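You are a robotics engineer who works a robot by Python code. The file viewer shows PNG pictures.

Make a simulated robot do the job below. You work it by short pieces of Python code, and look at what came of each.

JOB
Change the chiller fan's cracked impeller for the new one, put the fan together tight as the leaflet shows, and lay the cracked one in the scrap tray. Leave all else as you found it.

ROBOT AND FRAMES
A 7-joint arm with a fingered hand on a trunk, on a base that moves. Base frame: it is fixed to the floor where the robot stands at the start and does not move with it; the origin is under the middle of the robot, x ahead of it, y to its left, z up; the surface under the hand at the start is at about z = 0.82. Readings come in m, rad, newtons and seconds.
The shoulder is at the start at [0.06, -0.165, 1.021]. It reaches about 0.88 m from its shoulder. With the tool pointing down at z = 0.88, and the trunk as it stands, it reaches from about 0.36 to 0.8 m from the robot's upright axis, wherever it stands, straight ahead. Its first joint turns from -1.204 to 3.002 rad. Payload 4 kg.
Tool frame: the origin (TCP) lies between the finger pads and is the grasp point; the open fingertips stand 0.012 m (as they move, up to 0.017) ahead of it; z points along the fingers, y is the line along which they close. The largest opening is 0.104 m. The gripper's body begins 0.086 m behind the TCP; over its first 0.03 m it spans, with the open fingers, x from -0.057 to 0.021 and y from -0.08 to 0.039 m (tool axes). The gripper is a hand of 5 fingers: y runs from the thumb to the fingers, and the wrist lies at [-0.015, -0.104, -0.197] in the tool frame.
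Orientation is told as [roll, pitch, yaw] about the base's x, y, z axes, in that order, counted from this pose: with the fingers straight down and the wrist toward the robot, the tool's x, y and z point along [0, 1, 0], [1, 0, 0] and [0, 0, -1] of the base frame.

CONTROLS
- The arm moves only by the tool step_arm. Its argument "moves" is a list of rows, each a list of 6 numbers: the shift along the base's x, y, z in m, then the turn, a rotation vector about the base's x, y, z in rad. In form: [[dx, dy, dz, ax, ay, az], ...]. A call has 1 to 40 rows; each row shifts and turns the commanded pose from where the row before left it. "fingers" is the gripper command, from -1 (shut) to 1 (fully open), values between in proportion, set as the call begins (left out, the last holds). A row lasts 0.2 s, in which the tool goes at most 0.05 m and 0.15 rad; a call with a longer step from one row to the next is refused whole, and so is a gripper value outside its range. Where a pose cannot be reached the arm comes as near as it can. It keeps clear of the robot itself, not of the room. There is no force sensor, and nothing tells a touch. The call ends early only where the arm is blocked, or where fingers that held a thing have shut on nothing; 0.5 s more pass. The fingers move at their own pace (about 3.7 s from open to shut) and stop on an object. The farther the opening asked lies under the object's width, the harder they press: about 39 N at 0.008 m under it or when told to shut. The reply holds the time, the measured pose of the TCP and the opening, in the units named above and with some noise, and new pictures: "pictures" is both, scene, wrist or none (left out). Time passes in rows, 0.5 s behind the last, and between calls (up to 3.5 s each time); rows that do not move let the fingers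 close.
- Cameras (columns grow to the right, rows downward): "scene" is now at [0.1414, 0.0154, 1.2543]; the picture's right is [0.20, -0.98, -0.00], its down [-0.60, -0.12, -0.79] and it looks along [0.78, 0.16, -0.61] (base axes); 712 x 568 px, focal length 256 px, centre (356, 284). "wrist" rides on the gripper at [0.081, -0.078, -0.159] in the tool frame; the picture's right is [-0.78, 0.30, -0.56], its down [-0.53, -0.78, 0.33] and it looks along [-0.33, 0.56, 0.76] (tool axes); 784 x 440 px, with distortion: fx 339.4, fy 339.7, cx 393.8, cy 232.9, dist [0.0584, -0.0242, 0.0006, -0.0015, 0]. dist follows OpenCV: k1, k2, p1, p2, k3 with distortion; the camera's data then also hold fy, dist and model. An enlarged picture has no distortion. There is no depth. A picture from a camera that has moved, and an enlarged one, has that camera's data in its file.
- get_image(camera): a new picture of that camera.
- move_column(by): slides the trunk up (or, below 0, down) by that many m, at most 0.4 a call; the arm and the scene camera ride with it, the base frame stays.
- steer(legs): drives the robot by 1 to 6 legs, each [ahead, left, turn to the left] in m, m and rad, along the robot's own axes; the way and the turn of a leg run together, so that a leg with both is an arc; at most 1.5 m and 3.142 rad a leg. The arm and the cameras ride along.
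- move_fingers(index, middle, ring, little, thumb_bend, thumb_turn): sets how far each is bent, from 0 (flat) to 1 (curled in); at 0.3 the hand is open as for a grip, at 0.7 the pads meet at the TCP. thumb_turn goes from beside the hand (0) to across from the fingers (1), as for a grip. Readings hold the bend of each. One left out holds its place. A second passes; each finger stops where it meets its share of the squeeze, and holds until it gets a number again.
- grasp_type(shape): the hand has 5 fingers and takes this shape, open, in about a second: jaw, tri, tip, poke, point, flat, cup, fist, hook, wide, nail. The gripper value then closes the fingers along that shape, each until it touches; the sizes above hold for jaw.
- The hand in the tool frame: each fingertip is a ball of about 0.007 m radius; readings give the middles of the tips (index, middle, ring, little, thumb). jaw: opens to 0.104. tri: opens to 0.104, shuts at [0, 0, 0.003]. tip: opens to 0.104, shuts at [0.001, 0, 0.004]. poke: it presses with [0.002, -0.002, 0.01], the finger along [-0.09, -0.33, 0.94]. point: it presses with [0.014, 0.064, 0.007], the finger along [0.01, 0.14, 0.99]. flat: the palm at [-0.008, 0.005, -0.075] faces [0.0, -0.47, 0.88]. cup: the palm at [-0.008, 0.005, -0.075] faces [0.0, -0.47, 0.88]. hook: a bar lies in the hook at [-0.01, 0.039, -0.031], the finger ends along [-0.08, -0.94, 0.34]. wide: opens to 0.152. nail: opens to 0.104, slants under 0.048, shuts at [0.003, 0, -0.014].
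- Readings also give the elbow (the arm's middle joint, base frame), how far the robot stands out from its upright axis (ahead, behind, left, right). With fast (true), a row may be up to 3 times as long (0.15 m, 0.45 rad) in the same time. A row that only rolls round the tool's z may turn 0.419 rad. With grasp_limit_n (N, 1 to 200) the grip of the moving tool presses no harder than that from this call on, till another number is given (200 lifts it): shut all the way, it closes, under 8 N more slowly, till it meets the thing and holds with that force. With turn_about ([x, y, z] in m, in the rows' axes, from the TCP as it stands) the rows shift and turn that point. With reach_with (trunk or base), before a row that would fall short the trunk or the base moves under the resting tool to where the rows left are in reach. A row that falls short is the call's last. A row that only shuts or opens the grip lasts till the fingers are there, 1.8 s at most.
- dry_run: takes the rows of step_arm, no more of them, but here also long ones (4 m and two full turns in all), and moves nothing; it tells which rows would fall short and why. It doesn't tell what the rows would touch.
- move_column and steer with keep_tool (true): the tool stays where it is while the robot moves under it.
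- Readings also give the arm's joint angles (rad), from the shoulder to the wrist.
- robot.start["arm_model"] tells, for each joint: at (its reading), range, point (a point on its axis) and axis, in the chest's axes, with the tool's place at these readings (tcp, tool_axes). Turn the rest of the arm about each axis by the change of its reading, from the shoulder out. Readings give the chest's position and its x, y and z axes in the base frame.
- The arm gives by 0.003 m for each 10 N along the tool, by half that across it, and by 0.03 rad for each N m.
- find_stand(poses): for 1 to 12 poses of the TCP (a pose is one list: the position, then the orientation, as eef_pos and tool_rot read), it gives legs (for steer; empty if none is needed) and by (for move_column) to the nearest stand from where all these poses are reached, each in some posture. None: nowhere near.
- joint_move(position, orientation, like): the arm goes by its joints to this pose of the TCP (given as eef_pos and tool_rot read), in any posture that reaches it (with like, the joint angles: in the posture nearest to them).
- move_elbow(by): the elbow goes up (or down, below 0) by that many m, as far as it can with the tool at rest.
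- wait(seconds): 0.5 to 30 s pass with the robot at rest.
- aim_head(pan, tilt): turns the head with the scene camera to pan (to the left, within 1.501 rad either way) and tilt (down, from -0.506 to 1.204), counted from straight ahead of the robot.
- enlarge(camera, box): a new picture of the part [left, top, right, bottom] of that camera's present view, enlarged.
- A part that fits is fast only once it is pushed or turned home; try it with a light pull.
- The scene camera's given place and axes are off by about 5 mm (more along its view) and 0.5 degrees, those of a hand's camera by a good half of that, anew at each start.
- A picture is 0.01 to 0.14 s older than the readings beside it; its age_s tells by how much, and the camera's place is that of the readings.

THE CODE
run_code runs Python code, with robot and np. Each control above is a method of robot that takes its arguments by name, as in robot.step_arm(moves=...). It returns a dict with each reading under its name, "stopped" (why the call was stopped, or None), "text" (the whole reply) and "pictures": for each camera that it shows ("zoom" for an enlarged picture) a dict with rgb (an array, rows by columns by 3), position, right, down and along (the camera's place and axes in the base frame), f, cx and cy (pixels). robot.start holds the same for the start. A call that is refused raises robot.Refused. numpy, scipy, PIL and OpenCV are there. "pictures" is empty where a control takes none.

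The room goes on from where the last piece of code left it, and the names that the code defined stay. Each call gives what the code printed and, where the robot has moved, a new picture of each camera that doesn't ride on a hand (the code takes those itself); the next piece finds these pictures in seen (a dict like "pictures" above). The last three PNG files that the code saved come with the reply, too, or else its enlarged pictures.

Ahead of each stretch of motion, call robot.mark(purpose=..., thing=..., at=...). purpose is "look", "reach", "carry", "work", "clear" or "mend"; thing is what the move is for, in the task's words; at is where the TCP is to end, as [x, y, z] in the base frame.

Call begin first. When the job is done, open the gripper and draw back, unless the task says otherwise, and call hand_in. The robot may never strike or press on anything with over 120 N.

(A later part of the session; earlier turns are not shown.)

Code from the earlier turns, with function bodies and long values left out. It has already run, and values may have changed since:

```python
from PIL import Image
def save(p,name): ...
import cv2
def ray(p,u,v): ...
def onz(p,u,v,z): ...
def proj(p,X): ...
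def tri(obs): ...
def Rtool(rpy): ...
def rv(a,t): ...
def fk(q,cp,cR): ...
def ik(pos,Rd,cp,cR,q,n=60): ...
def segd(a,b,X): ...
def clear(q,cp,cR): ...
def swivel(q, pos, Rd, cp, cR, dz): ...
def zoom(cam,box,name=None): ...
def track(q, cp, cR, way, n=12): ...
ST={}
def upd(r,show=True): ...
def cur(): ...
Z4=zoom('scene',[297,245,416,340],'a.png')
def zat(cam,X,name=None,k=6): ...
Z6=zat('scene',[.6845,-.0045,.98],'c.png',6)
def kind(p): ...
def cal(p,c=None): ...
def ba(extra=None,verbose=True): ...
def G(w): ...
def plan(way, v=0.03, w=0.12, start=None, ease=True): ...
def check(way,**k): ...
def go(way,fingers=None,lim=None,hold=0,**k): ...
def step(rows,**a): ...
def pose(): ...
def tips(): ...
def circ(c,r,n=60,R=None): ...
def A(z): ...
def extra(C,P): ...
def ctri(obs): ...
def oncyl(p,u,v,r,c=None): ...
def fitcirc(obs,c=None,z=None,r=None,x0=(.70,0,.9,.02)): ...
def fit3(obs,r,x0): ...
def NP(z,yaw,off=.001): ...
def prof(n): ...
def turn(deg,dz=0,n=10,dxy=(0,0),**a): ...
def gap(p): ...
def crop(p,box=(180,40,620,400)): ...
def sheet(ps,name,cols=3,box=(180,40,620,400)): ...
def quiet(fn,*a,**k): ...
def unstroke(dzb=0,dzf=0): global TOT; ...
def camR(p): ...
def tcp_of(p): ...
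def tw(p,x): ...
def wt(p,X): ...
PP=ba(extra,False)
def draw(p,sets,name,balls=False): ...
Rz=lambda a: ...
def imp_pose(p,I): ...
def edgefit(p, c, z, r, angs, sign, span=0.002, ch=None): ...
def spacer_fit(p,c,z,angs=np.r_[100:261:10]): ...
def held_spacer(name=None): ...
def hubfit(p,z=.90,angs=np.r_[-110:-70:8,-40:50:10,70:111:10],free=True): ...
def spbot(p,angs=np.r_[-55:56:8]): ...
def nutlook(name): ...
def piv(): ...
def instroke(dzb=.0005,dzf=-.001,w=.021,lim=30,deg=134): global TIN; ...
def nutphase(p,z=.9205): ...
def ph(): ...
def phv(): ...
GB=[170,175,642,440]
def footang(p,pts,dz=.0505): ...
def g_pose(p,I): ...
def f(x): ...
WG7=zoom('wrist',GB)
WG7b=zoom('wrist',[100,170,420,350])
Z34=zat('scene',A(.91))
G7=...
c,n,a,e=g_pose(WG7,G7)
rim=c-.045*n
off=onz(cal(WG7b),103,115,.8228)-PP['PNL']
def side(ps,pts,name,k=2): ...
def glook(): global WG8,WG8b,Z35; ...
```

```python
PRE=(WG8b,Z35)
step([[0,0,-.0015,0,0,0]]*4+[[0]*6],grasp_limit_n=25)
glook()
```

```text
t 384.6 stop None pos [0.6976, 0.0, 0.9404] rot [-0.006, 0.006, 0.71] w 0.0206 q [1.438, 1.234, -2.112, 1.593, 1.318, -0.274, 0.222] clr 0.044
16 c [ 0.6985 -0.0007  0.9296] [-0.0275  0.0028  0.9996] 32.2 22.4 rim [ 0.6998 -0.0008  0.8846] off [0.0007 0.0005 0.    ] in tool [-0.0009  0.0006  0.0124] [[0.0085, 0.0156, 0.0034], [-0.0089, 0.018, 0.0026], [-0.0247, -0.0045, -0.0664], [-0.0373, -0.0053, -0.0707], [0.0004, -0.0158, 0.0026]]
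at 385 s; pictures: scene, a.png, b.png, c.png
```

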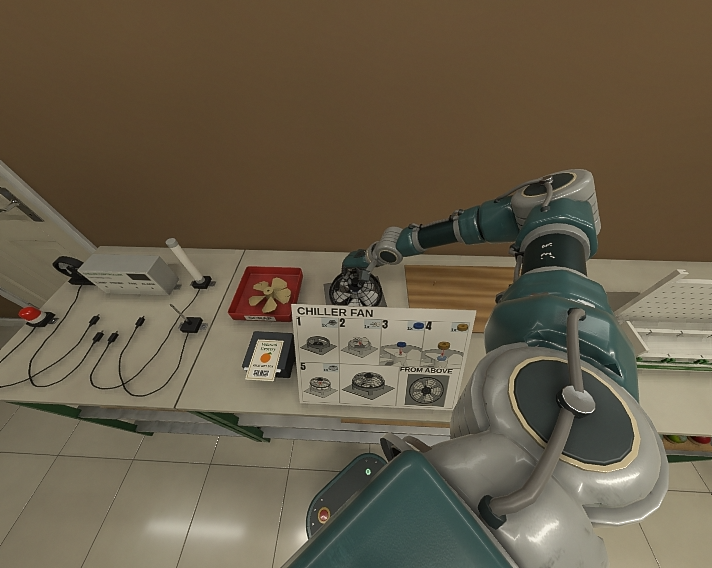

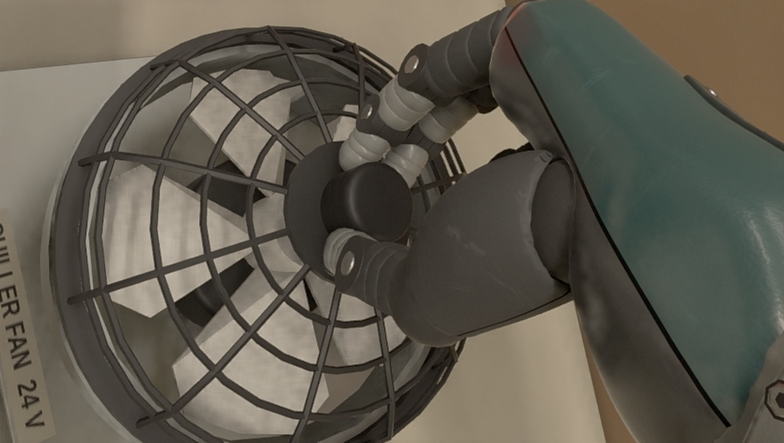

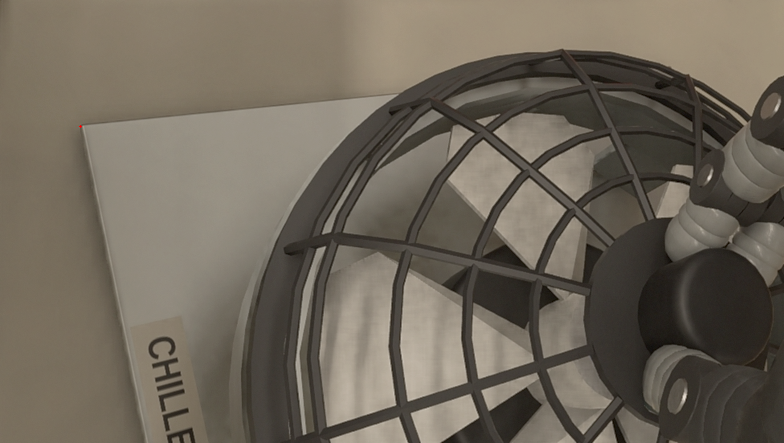

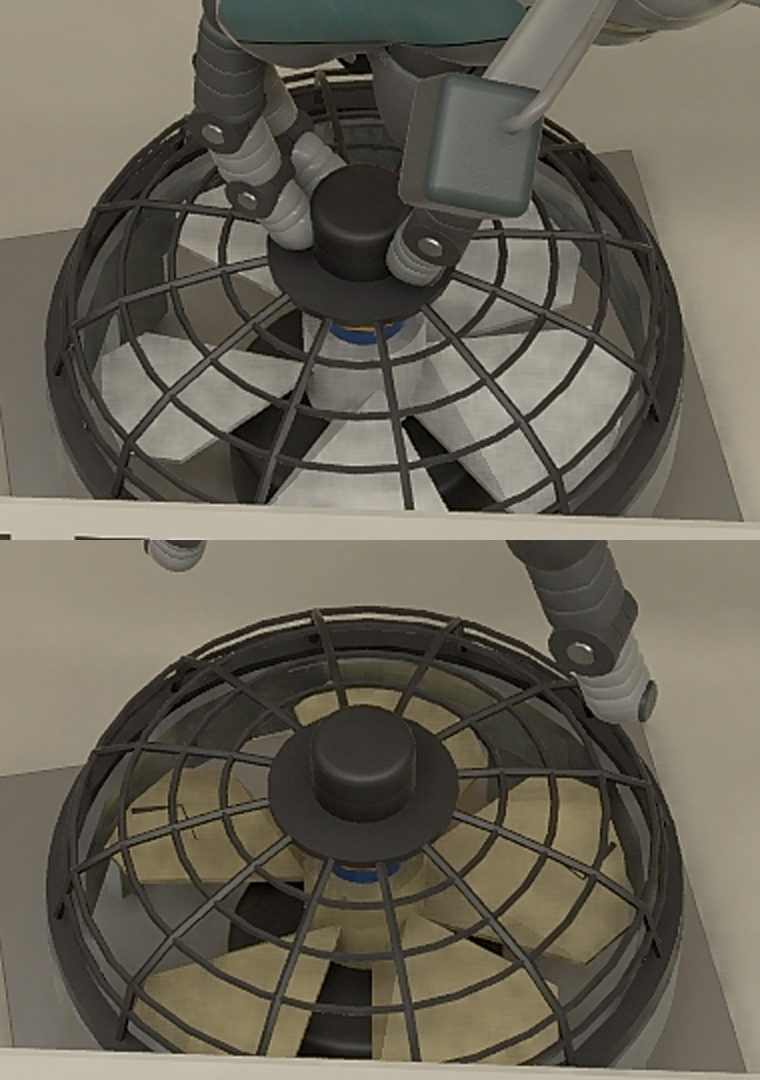

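```python
RB=[160,270,291,344]
rs=[zoom('wrist',RB)];zs=[zoom('scene',[297,245,416,340])]
step([[0,0,.003,0,0,0],[0,0,.003,0,0,0],[0,0,.0025,0,0,0]]);rs.append(zoom('wrist',RB));zs.append(zoom('scene',[297,245,416,340]));print(tcp_of(rs[-1])[0],fk(*cur())[0])
step([[0,0,.001,0,0,0],[0,0,.001,0,0,0]]);rs.append(zoom('wrist',RB));zs.append(zoom('scene',[297,245,416,340]));print(tcp_of(rs[-1])[0],fk(*cur())[0],ST['fingertips'])
sheet(rs,'a.png',3,(60,0,460,443))
ims=[cv2.resize(crop(p,(290,225,410,315)),None,fx=3,fy=3,interpolation=cv2.INTER_CUBIC) for p in zs+[Z4]];Image.fromarray(np.hstack(ims)).save('b.png')
```

```text
t 385.5 stop None pos [0.6974, -0.0002, 0.9407] rot [-0.008, 0.011, 0.715] w 0.0199 q [1.443, 1.241, -2.112, 1.604, 1.318, -0.283, 0.216] clr 0.046
[0.6987 0.0002 0.9425] [0.6962 0.0008 0.9437]
t 386.0 stop None pos [0.6972, -0.0004, 0.941] rot [-0.008, 0.011, 0.715] w 0.0197 q [1.443, 1.244, -2.11, 1.607, 1.312, -0.286, 0.222] clr 0.045
[0.6985 0.     0.9428] [ 0.6951 -0.0001  0.9428] [[0.008, 0.0169, 0.003], [-0.0089, 0.018, 0.0026], [-0.0247, -0.0045, -0.0664], [-0.0373, -0.0053, -0.0707], [0.0004, -0.0158, 0.0026]]
at 386 s; pictures: scene, a.png, b.png
```

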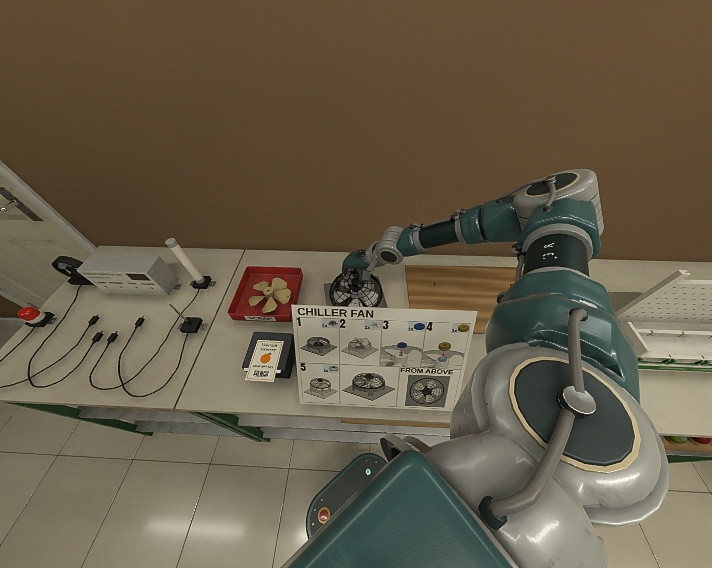

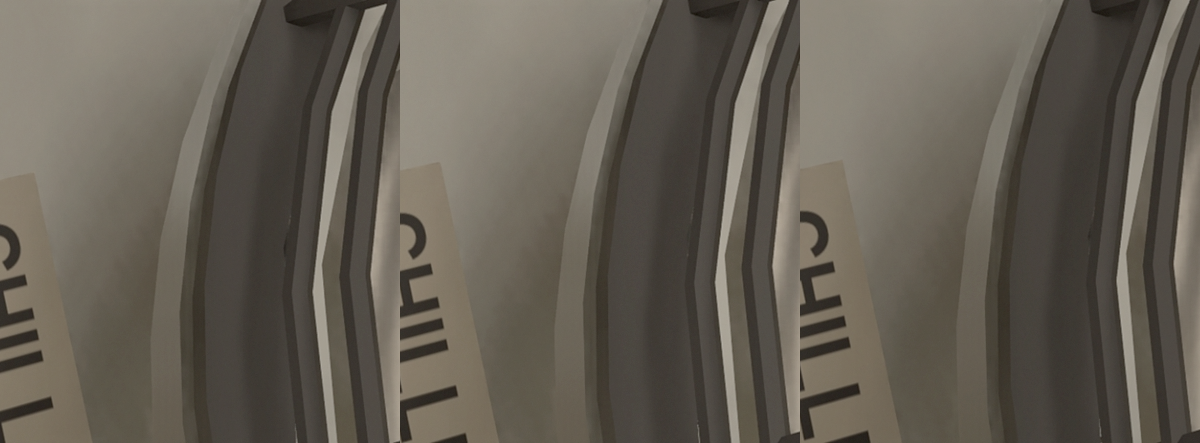

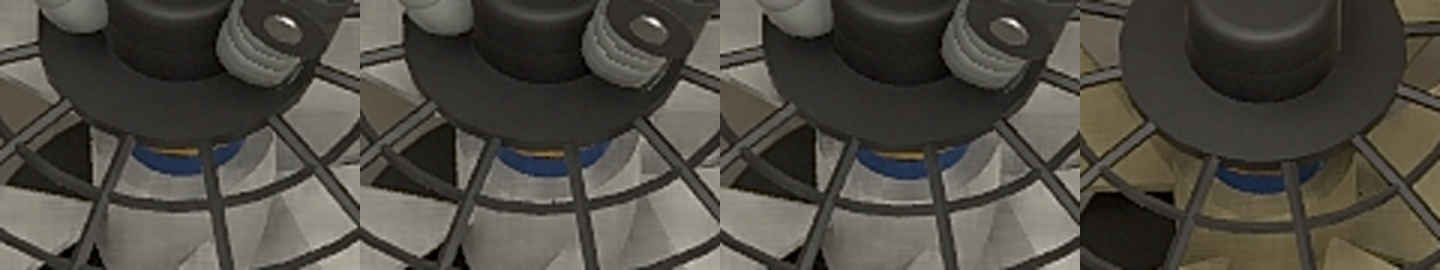

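```python
step([[0,0,.0015,0,0,0]]);rs.append(zoom('wrist',RB));zs.append(zoom('scene',[297,245,416,340]));print(tcp_of(rs[-1])[0],fk(*cur())[0],ST['fingertips'])
sheet(rs[1:],'a.png',3,(60,0,460,443))
ims=[cv2.resize(crop(p,(290,225,410,315)),None,fx=3,fy=3,interpolation=cv2.INTER_CUBIC) for p in zs[1:]+[Z4]];Image.fromarray(np.hstack(ims)).save('b.png')
```

```text
t 386.5 stop None pos [0.697, 0.0004, 0.9416] rot [-0.007, 0.016, 0.717] w 0.0199 q [1.445, 1.244, -2.112, 1.609, 1.318, -0.288, 0.213] clr 0.044
[ 0.6969 -0.0002  0.9416] [0.6945 0.0005 0.9426] [[0.0082, 0.0166, 0.0025], [-0.0094, 0.0176, 0.0041], [-0.0247, -0.0045, -0.0664], [-0.0373, -0.0053, -0.0707], [0.0008, -0.0159, 0.0023]]
at 386 s; pictures: scene, a.png, b.png
```

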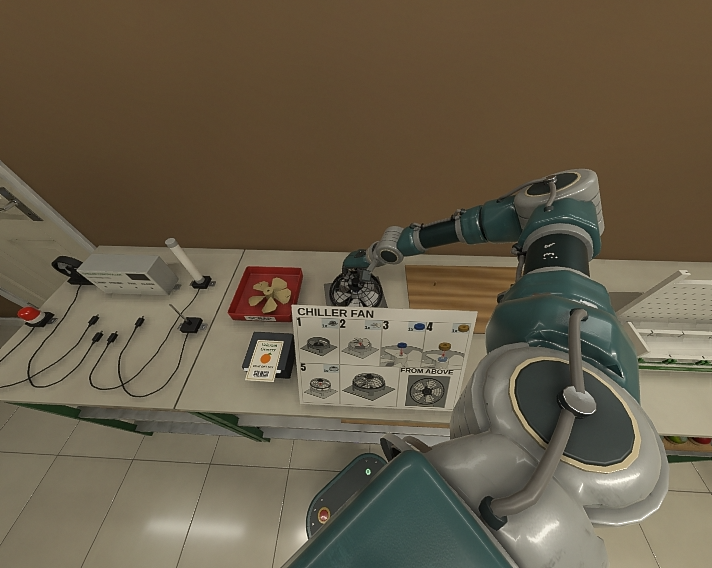

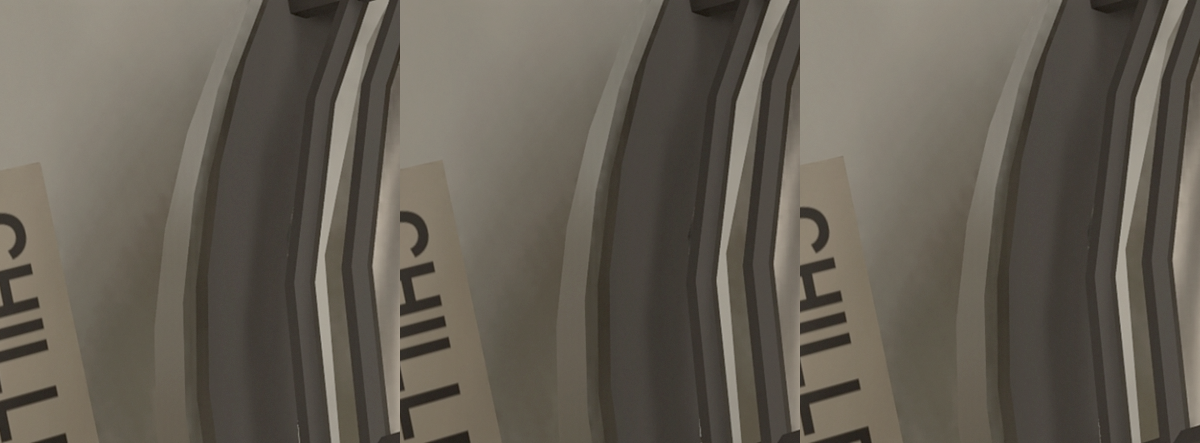

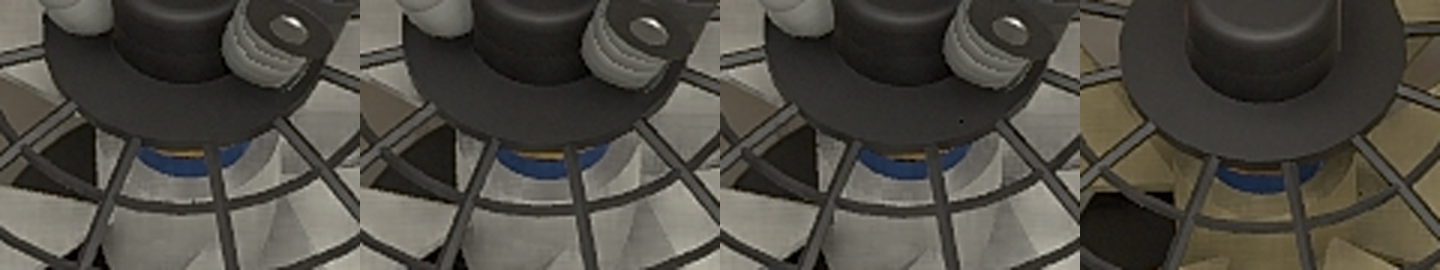

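```python
robot.mark(purpose='clear',thing='fan guard',at=[.68,-.10,1.06])
step([[0]*6]*2,fingers=G(.055));print(fk(*cur())[0])
p0=pose()[0]
go([([p0[0],p0[1],1.0],41),([.68,-.10,1.06],35)],v=.028,fingers=1,hold=1)
ZF=zoom('scene',[297,245,416,340]);Image.fromarray(np.hstack([crop(ZF,(130,120,570,400)),crop(Z4,(130,120,570,400))])).resize((1320,420),Image.BICUBIC).save('a.png')
ZF2=zoom('scene',[215,190,560,440]);draw(ZF2,[[PP['LTL'],PP['LTR'],PP['TFR'],PP['BFL'],PP['PFL']]],'b.png')
WF=robot.get_image(camera='wrist')['pictures']['wrist'];draw(WF,[[PP['PNL'],PP['PNR'],PP['PFR']]],'c.png')
```

```text
t 388.3 stop None pos [0.6977, -0.0013, 0.943] rot [-0.008, 0.014, 0.714] w 0.0551 q [1.449, 1.246, -2.11, 1.613, 1.311, -0.295, 0.223] clr 0.046
[0.6964 0.0015 0.9447]
t 390.8 stop None pos [0.6795, -0.0994, 1.061] rot [0.001, 0.002, 0.612] w 0.101 q [1.618, 1.621, -1.953, 1.768, 1.571, -0.6, -0.117] clr 0.129
at 391 s; pictures: scene, a.png, b.png, c.png
```

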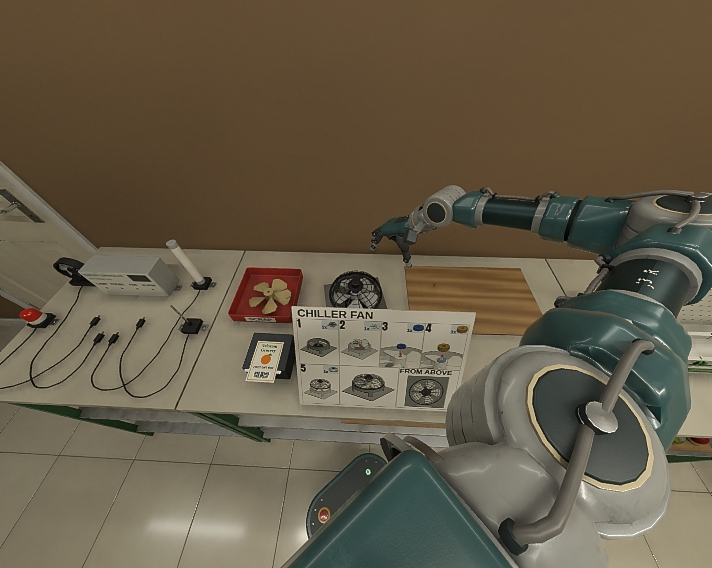

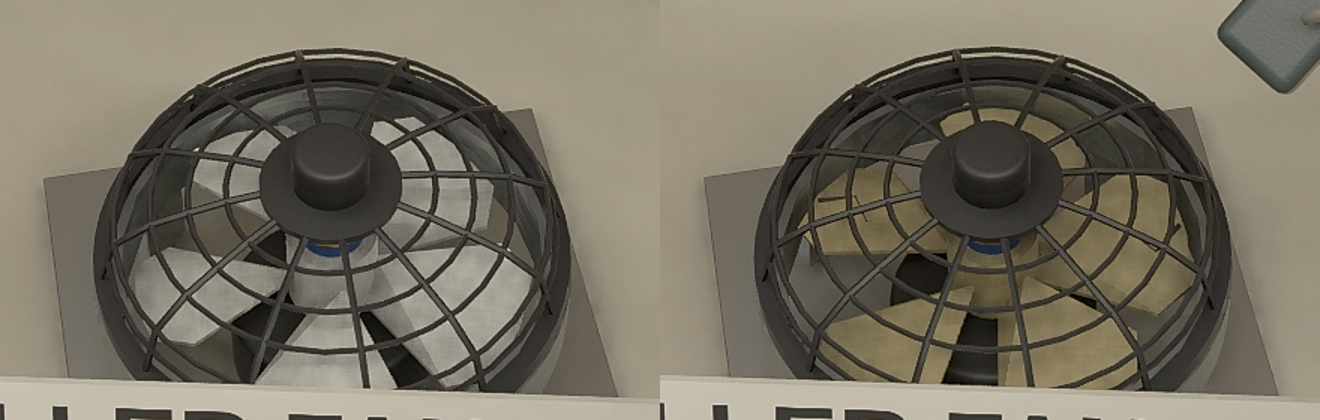

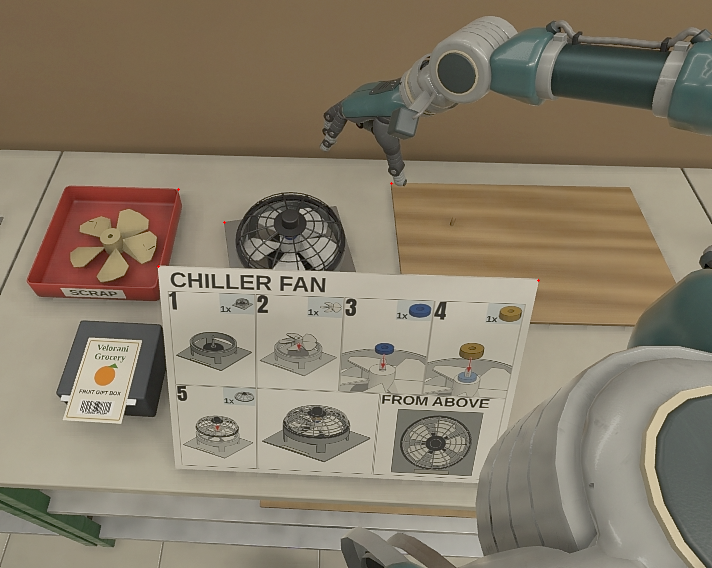

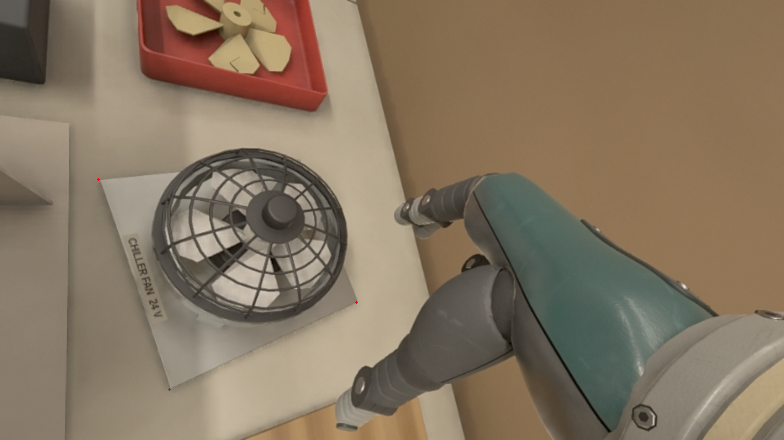

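Request:
hand_in()

```text
Handed in.
```

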